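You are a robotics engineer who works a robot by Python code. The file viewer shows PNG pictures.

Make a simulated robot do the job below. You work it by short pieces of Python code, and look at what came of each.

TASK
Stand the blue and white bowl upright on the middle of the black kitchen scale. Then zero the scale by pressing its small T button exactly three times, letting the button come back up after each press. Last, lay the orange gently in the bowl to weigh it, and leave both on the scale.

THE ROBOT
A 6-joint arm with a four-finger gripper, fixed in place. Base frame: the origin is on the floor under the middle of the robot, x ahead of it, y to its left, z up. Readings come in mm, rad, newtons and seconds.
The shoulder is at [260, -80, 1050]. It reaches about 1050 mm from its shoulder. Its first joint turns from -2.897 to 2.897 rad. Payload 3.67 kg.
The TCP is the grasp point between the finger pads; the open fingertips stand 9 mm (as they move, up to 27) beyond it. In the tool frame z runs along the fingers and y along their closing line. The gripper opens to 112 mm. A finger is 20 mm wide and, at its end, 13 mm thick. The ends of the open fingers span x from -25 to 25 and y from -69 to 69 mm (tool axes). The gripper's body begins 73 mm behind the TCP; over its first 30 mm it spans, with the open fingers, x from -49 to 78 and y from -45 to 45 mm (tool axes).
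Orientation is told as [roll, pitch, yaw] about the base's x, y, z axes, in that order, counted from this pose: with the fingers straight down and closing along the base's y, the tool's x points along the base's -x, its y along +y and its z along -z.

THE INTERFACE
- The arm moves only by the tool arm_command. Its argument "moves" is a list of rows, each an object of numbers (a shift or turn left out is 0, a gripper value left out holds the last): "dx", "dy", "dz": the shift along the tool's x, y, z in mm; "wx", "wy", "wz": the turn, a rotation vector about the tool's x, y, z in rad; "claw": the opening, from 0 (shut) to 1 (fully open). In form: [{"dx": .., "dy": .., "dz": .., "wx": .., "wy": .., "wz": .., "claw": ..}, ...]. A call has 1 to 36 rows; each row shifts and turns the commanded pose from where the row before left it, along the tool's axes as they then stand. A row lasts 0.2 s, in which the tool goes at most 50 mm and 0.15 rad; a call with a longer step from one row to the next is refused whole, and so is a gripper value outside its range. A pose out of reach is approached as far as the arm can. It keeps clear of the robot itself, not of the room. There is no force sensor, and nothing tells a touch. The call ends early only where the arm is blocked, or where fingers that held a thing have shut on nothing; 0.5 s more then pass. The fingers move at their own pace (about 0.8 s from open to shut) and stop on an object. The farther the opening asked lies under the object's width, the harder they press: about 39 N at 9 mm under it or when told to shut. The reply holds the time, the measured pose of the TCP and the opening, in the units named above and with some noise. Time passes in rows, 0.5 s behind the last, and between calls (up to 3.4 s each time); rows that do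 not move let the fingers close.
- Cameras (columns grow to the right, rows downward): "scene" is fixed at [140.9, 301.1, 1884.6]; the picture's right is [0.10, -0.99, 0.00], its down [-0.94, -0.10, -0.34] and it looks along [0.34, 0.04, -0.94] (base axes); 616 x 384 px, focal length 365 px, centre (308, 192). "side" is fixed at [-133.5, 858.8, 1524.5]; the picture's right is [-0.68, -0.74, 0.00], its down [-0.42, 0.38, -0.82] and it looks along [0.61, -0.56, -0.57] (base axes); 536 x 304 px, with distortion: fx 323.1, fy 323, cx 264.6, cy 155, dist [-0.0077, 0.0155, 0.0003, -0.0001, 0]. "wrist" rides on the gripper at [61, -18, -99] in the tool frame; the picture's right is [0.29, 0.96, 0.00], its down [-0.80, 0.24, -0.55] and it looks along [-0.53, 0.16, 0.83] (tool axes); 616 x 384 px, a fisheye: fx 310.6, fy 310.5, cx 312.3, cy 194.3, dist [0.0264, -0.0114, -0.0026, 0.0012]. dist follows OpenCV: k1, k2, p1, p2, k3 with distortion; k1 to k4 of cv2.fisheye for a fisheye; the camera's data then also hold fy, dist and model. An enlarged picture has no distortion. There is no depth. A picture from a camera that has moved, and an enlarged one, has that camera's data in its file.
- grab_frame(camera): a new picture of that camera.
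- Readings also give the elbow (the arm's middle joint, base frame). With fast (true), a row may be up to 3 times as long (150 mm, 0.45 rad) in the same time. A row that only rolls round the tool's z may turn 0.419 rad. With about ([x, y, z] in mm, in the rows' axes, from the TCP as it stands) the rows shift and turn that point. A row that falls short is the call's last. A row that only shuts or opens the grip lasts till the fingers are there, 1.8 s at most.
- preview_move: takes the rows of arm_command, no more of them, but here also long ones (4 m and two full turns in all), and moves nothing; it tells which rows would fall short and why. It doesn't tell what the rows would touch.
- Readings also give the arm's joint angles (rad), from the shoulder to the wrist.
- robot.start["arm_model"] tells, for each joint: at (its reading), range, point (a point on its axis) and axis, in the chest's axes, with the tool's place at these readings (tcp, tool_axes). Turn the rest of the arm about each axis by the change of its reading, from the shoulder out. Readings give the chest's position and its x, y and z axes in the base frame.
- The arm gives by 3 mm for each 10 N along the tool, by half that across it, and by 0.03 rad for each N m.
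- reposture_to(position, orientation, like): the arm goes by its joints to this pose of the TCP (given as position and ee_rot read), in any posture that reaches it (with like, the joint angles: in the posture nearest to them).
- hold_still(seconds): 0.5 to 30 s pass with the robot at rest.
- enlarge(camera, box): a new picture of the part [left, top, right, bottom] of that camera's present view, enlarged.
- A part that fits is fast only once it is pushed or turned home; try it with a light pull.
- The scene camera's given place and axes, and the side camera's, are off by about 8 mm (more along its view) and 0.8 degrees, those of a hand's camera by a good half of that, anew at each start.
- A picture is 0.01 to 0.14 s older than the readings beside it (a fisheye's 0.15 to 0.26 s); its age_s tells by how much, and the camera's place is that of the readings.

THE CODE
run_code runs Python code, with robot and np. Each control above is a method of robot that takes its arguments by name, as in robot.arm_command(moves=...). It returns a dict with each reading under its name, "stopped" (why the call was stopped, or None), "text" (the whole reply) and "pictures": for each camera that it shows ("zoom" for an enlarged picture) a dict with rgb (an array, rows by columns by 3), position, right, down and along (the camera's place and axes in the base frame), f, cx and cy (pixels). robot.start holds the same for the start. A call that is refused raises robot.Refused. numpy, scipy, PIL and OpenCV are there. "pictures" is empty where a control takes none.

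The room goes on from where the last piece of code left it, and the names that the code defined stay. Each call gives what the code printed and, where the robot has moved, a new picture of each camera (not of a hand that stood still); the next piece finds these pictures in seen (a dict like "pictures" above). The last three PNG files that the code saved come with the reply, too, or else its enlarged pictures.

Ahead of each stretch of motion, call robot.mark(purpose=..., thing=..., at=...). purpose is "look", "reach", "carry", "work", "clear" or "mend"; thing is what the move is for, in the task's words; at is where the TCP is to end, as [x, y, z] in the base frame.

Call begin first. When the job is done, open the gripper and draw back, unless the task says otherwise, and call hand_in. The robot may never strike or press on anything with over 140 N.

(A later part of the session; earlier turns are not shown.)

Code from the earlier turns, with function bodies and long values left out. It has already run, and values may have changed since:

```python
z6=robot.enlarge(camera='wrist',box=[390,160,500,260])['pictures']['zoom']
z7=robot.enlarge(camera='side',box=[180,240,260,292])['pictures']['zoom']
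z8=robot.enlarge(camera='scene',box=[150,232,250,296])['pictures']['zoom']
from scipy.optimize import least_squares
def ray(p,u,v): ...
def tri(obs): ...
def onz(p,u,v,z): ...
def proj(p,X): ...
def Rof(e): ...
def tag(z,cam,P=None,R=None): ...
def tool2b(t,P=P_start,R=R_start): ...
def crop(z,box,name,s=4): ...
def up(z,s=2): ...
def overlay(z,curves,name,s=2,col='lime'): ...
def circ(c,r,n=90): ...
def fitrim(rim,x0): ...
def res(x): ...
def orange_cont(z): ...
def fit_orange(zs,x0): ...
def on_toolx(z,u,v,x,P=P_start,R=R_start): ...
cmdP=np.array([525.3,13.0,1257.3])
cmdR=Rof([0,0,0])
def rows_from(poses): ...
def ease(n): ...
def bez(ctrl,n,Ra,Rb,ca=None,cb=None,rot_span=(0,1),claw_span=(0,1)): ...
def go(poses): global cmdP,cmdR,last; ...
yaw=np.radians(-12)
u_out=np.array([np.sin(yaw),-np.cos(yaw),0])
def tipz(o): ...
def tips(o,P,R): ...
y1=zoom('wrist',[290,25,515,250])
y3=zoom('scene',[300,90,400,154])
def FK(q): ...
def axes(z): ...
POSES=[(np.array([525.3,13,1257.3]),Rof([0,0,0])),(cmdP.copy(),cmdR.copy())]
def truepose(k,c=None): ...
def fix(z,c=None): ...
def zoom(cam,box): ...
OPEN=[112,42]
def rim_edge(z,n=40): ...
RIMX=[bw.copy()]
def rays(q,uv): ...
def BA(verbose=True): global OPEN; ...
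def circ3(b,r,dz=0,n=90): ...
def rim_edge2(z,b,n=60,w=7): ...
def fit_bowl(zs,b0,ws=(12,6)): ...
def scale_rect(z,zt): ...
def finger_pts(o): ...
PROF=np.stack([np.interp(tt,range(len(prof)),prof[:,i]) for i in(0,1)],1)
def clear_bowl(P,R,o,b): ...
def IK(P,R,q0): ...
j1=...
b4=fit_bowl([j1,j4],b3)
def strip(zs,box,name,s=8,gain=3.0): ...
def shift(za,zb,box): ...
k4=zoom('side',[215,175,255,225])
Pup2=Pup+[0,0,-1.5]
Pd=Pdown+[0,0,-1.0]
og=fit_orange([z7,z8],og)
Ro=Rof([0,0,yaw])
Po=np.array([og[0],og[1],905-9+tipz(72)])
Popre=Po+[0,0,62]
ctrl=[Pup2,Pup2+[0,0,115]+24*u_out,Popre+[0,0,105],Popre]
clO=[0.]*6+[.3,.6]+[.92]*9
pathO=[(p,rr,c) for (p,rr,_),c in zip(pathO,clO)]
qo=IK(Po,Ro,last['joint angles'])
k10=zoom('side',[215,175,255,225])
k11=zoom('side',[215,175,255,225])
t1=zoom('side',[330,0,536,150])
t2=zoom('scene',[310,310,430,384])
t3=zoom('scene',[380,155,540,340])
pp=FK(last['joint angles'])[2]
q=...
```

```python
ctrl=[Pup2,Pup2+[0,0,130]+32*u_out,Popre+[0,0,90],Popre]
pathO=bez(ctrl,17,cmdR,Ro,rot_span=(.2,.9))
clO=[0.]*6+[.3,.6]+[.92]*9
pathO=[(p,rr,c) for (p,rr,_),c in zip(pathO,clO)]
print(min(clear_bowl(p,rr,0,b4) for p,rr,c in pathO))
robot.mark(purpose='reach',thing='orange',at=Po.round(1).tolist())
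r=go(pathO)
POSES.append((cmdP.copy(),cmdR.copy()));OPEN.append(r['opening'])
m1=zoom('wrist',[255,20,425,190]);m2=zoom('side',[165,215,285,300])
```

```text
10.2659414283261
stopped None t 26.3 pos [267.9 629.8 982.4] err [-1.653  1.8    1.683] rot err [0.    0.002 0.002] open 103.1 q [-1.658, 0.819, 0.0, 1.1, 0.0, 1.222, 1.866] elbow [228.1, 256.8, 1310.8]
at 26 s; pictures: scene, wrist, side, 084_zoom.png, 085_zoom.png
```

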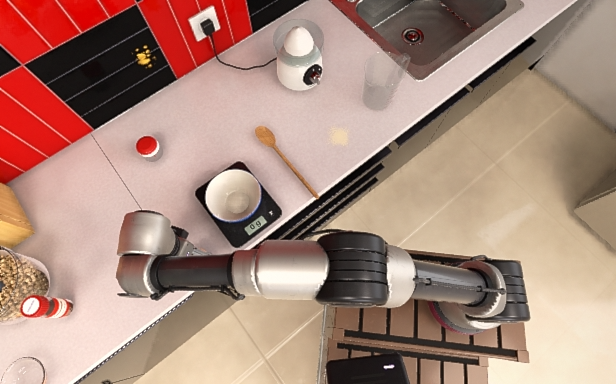

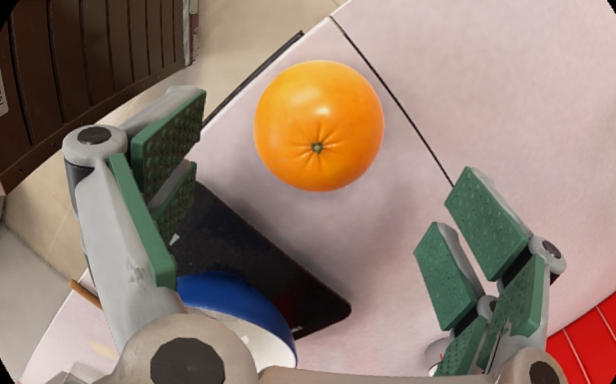

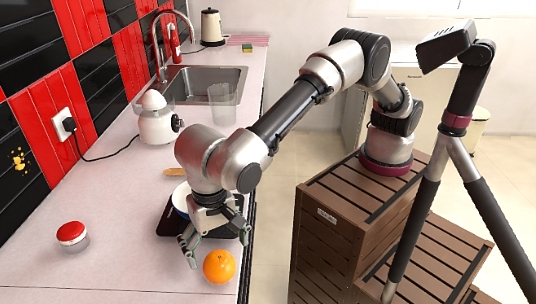

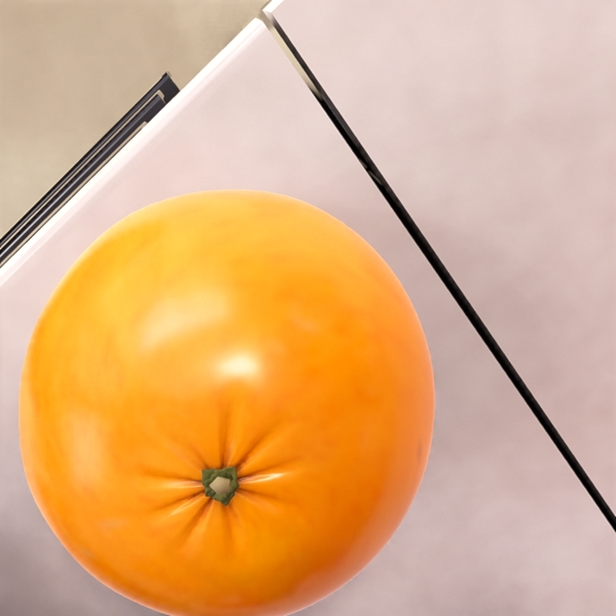

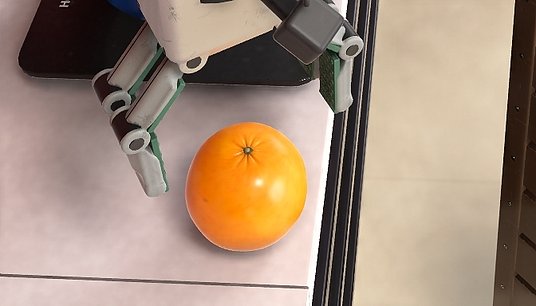

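```python
m3=zoom('wrist',[235,40,405,210])
print('stem',tri([(fix(m1),221,485),(fix(z7),264,99),(fix(z8),263,179)]))
print('seam',tri([(fix(m1),270,14),(fix(z8),273,335),(fix(m2),303,288)]))
og=fit_orange([z7,z8,m3],og)
og2=fit_orange([z7,m3],og)
# inner floor ring of the bowl (first place)
fl=[(y1,np.array([(440,412),(570,540),(345,777),(221,640),(300,480),(520,432),(545,650),(260,745)])/2),(y3,np.array([(233,535),(365,422),(497,545),(365,657)])/2),(z6,np.array([(660,430),(450,612),(316,500),(600,545)])/2)]
bw=RIMX[0]
s=least_squares(lambda x:[np.linalg.norm(onz(fix(z),u,v,x[0])[:2]-bw[:2])-x[1] for z,uv in fl for u,v in uv],[878,33]);print('floor ring',s.x,s.x[0]-bw[2],s.fun.round(1))
m4=zoom('scene',[180,150,300,255]);b5=fit_bowl([j1,m4],b4)
for dz in (6,9,12):
    print(dz,[round(float(clear_bowl(np.array([b5[0],b5[1],b5[2]+(s.x[0]-bw[2])+35-dz+tipz(74)]),Ro,o,b5)),1) for o in (74,78,82,86)])
```

```text
stem (array([267.038, 625.73 , 938.484]), [1.5, 0.8, 0.8])
seam (array([209.19 , 630.95 , 866.132]), [1.8, 1.0, 1.9])
orange [270.366 627.031 901.685  37.375  40.294] 2.5529578054254998
orange [272.215 626.403 898.65   38.115  39.153] 1.2423044202997389
floor ring [877.917  34.207] -59.52132156208938 [ 0.5 -0.   0.3  0.1 -0.4  0.8  0.8  0.4 -0.4  0.1 -0.2 -0.2  0.1  0.2
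 -0.4 -1.7]
bowl [452.46  551.483 954.587] tilt deg [0.087 0.218] n [38, 48] med res 0.08259326227400265
6 [4.0, 3.0, 1.9, 0.9]
9 [2.1, 1.2, 0.4, -0.6]
12 [0.3, -0.6, -1.4, -1.8]
at 26 s; pictures: 087_zoom.png, 088_zoom.png
```

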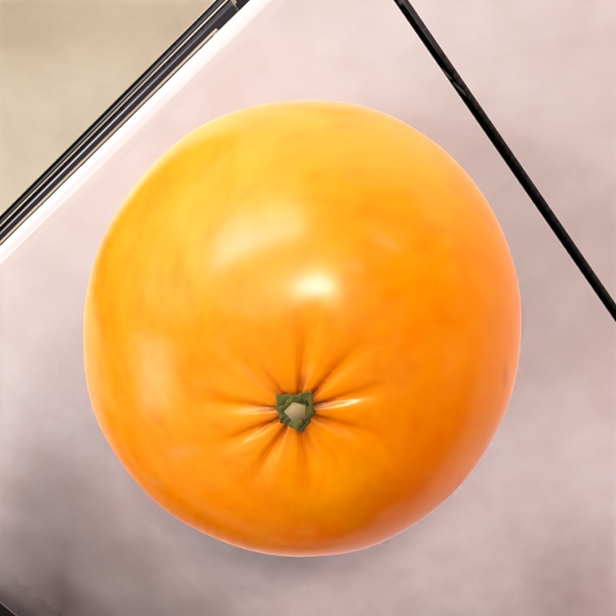

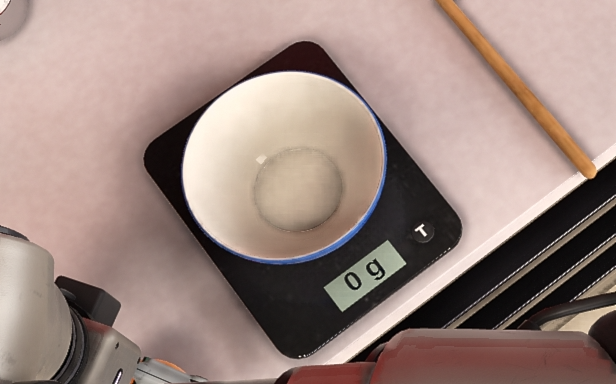

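```python
Po=np.array([268.7,626.7,898.0+tipz(74)])
robot.mark(purpose='reach',thing='orange',at=Po.round(1).tolist())
r=go(bez([cmdP,Po],6,cmdR,Ro)+[(Po,Ro,0.61)])
POSES.append((cmdP.copy(),cmdR.copy()));OPEN.append(r['opening'])
n1=zoom('side',[165,215,285,300])
```

```text
stopped None t 28.5 pos [267.7 627.8 920.8] err [-1.     1.1    0.492] rot err [-0.001  0.002  0.002] open 70.8 q [-1.658, 0.867, 0.0, 1.171, 0.002, 1.103, 1.864] elbow [230.8, 267.8, 1292.3]
at 28 s; pictures: scene, wrist, side, 090_zoom.png
```

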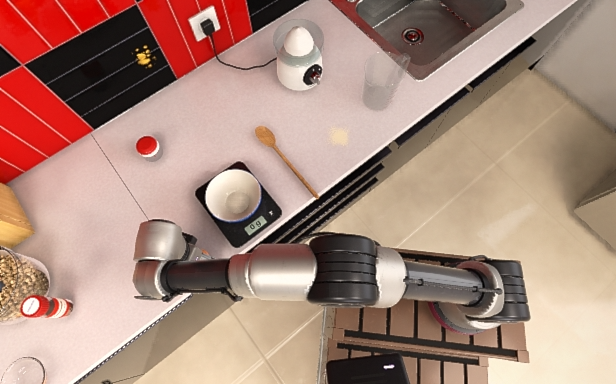

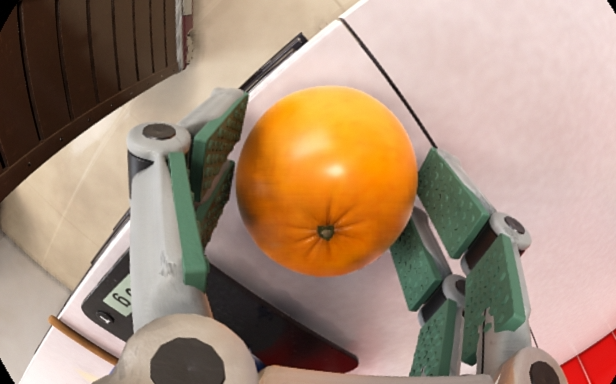

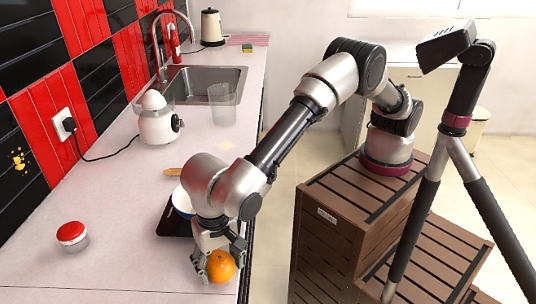

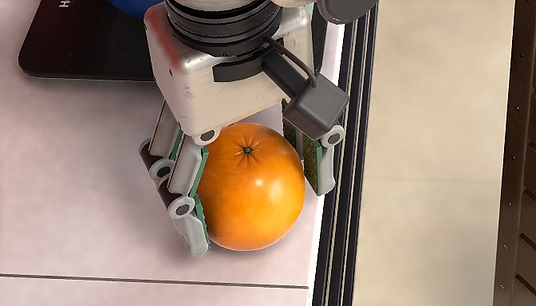

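```python
Pin=np.array([b5[0],b5[1],Po[2]+25.6]);Ph2=Pin+[0,0,16]
ctrl=[cmdP,cmdP+[0,0,175],np.array([(cmdP[0]+Pin[0])/2+40,(cmdP[1]+Pin[1])/2-16,Po[2]+135]),Ph2+[0,0,100],Ph2+[0,0,60],Ph2]
path=bez(ctrl,20,cmdR,Ro)
def clear_or(p):
    W=p-Po+[268.7,626.7,905]-b5[:3];return np.linalg.norm(PROF-[np.hypot(W[0],W[1]),W[2]],axis=1).min()-2-39
cs=[(round(float(clear_bowl(p,rr,73,b5)),1),round(float(clear_or(p)),1)) for p,rr,c in path];print(cs)
assert min(min(c) for c in cs)>7
robot.mark(purpose='carry',thing='orange',at=Pin.round(1).tolist())
r=go([(cmdP.copy(),Ro,0.575)]+path)
POSES.append((cmdP.copy(),cmdR.copy()));OPEN.append(r['opening'])
o1=zoom('side',[145,160,260,244]);o2=zoom('wrist',[150,10,510,370])
```

```text
[(95.1, 92.2), (95.0, 90.2), (94.4, 86.9), (92.8, 82.9), (89.3, 78.4), (83.9, 73.7), (79.1, 68.4), (75.2, 62.0), (73.0, 54.8), (73.4, 48.3), (75.7, 44.4), (73.9, 43.9), (66.6, 45.4), (53.5, 45.1), (37.7, 40.9), (23.9, 36.1), (16.5, 29.9), (13.6, 19.5), (11.9, 13.1), (11.2, 11.0)]
stopped None t 33.3 pos [452.  552.1 960.9] err [-0.46   0.617 -1.008] rot err [-0.004 -0.003  0.004] open 69.4 q [-1.384, 0.71, 0.0, 1.365, -0.005, 1.066, 1.593] elbow [314.4, 220.8, 1348.0]
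at 33 s; pictures: scene, wrist, side, 093_zoom.png, 094_zoom.png
```

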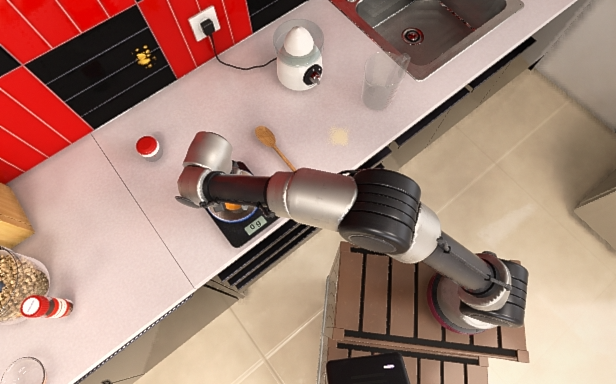

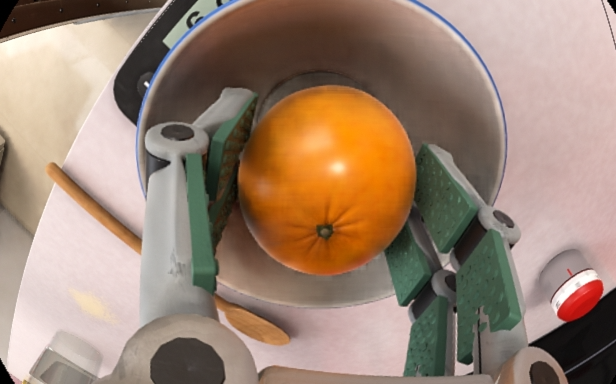

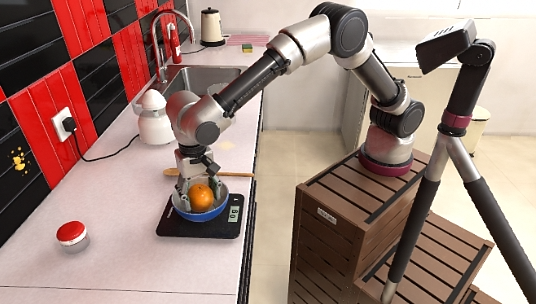

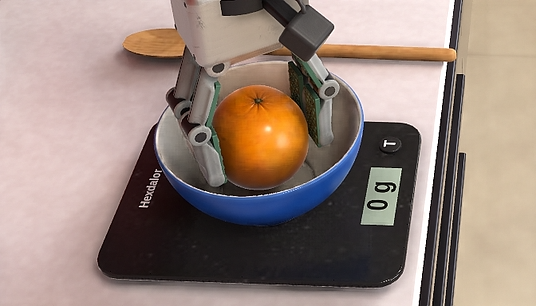

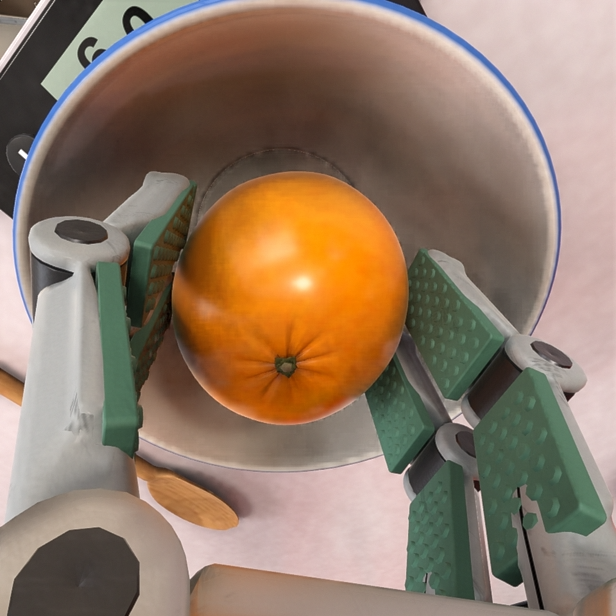

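```python
st=tri([(fix(o1),258,101),(fix(o2),287,367)]);print('stem',st)
fit_bowl([o1,o2],b5,ws=(6,))
gap=(st[0][2]-(938.5-869.3))-895.1;print('gap',gap)
dz=float(np.clip(gap,13,17))
Pin=cmdP-[0,0,dz]
robot.mark(purpose='carry',thing='orange',at=Pin.round(1).tolist())
r=go(bez([cmdP,Pin],5,cmdR,Ro))
POSES.append((cmdP.copy(),cmdR.copy()));OPEN.append(r['opening'])
o3=zoom('side',[145,160,260,244])
```

```text
stem (array([453.686, 549.903, 975.701]), [0.3, 0.3])
bowl [453.548 550.988 954.964] tilt deg [-1.322  0.344] n [3, 14] med res 0.11914010187608426
gap 11.40096254354944
stopped None t 34.7 pos [451.6 551.2 948.3] err [-0.86  -0.283 -0.608] rot err [-0.004 -0.003  0.004] open 69.4 q [-1.384, 0.719, 0.0, 1.379, -0.005, 1.044, 1.595] elbow [317.4, 222.3, 1345.4]
at 35 s; pictures: scene, wrist, side, 097_zoom.png
```

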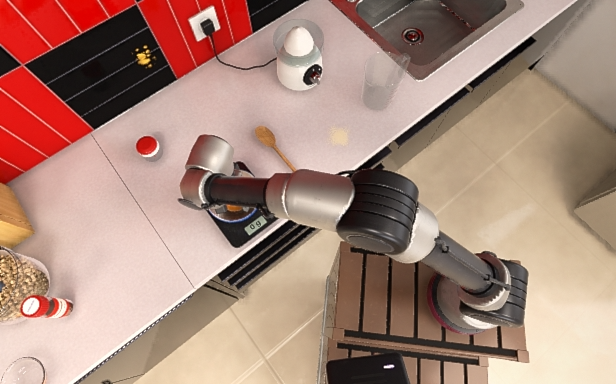

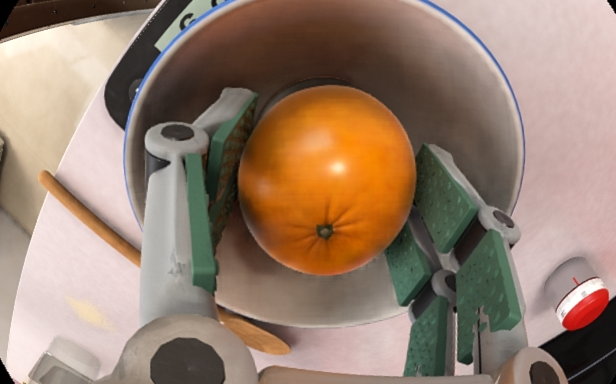

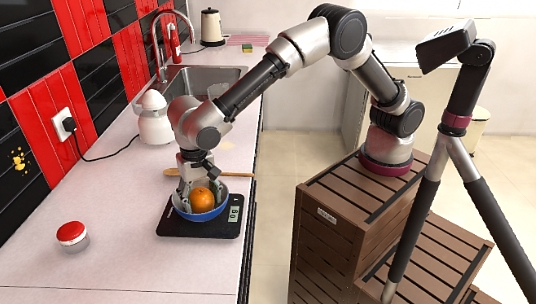

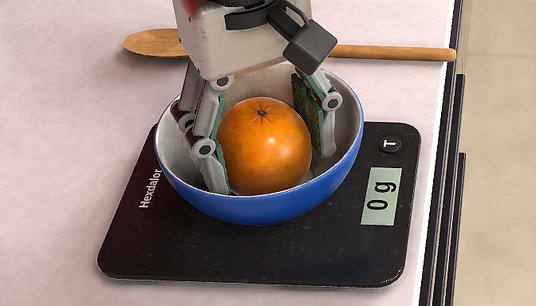

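```python
Pin=cmdP-[0,0,3.0]
robot.mark(purpose='carry',thing='orange',at=Pin.round(1).tolist())
r=go(bez([cmdP,Pin],2,cmdR,Ro))
o4=zoom('side',[145,160,260,244])
print(shift(o1,o3,(245,90,272,112)),shift(o3,o4,(248,102,275,124)))
```

```text
stopped None t 35.4 pos [450.7 552.6 947. ] err [-1.76   1.117  1.092] rot err [-0.002 -0.004  0.004] open 69.4 q [-1.384, 0.723, 0.0, 1.379, -0.005, 1.038, 1.593] elbow [317.1, 226.2, 1341.7]
(3.5, 12.0, 0.9634078741073608) (-0.5, 2.0, 0.9641538262367249)
at 35 s; pictures: scene, wrist, side, 100_zoom.png
```

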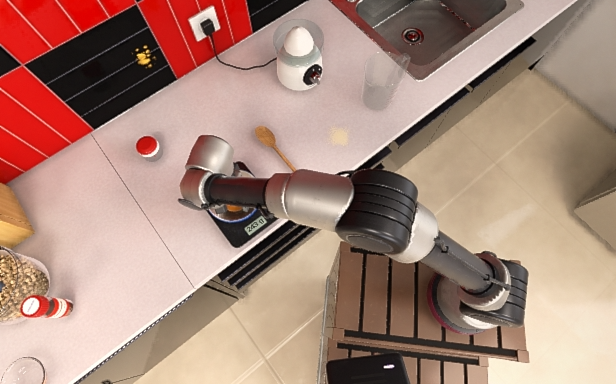

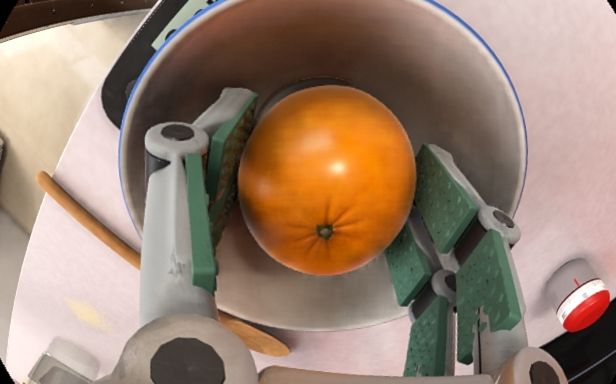

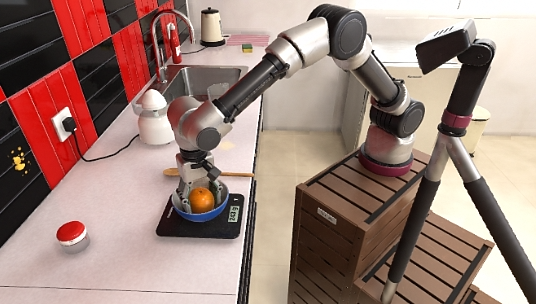

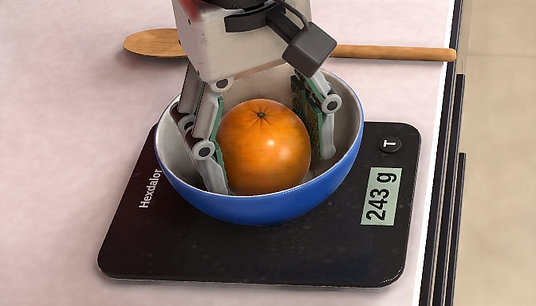

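```python
Pend=cmdP+[0,-70,185]
robot.mark(purpose='clear',thing='orange',at=Pend.round(1).tolist())
path=bez([cmdP,cmdP+[0,0,100],cmdP+[0,0,150],Pend],11,cmdR,Ro)
z0=cmdP[2]
path=[(p,rr,0.715 if p[2]-z0<8 else 0.79 if p[2]-z0<65 else 1.0) for p,rr,c in path]
print([(round(float(p[2]-z0)),c,round(float(clear_bowl(p,rr,c*112,b5)),1)) for p,rr,c in path])
r=go([(cmdP.copy(),Ro,0.715)]+path)
POSES.append((cmdP.copy(),cmdR.copy()));OPEN.append(r['opening'])
p1=zoom('side',[145,160,260,244]);p2=zoom('wrist',[240,0,440,180])
b6=fit_bowl([p1,p2],b5,ws=(8,6))
```

```text
[(4, 0.715, 4.4), (17, 0.79, 5.8), (37, 0.79, 13.2), (62, 0.79, 35.6), (91, 1.0, 72.6), (120, 1.0, 102.1), (146, 1.0, 128.2), (165, 1.0, 148.4), (177, 1.0, 162.1), (183, 1.0, 168.2), (185, 1.0, 169.8)]
stopped None t 38.9 pos [ 451.   481.8 1132.1] err [-1.46   0.317  1.192] rot err [-0.001 -0.001  0.001] open 111.5 q [-1.361, 0.433, 0.0, 1.372, -0.002, 1.337, 1.569] elbow [307.1, 132.0, 1417.3]
bowl [453.618 550.224 952.768] tilt deg [-0.37   0.519] n [18, 35] med res 0.4396562004166924
at 39 s; pictures: scene, wrist, side, 103_zoom.png, 104_zoom.png
```

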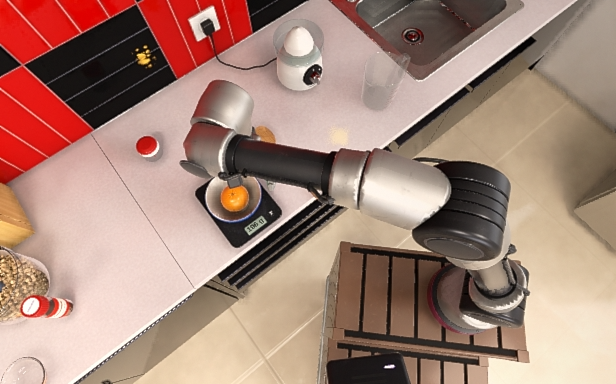

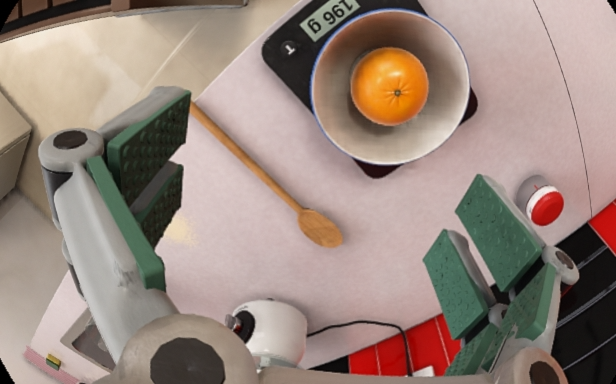

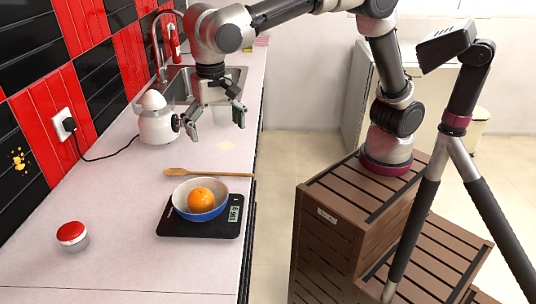

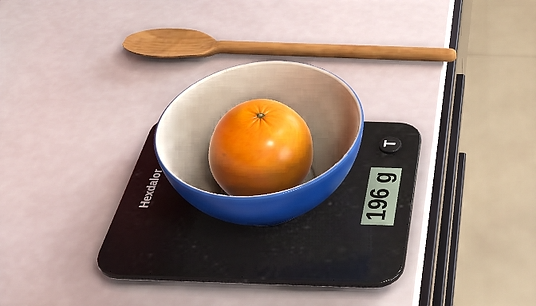

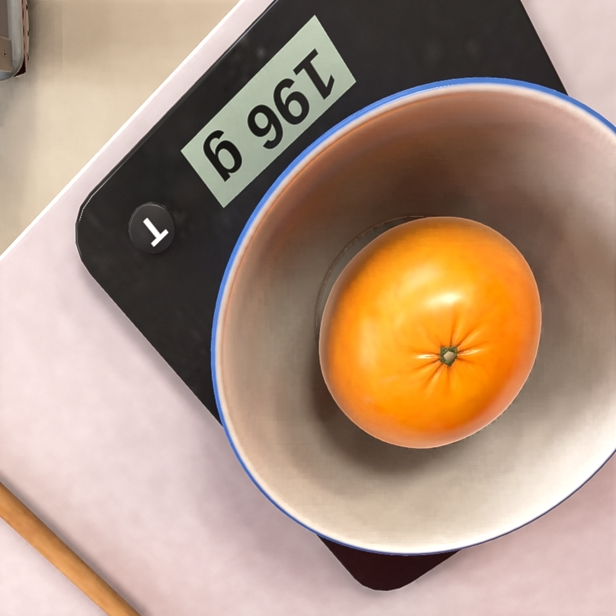

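Request:
hand_in()

```text
Handed in.
```

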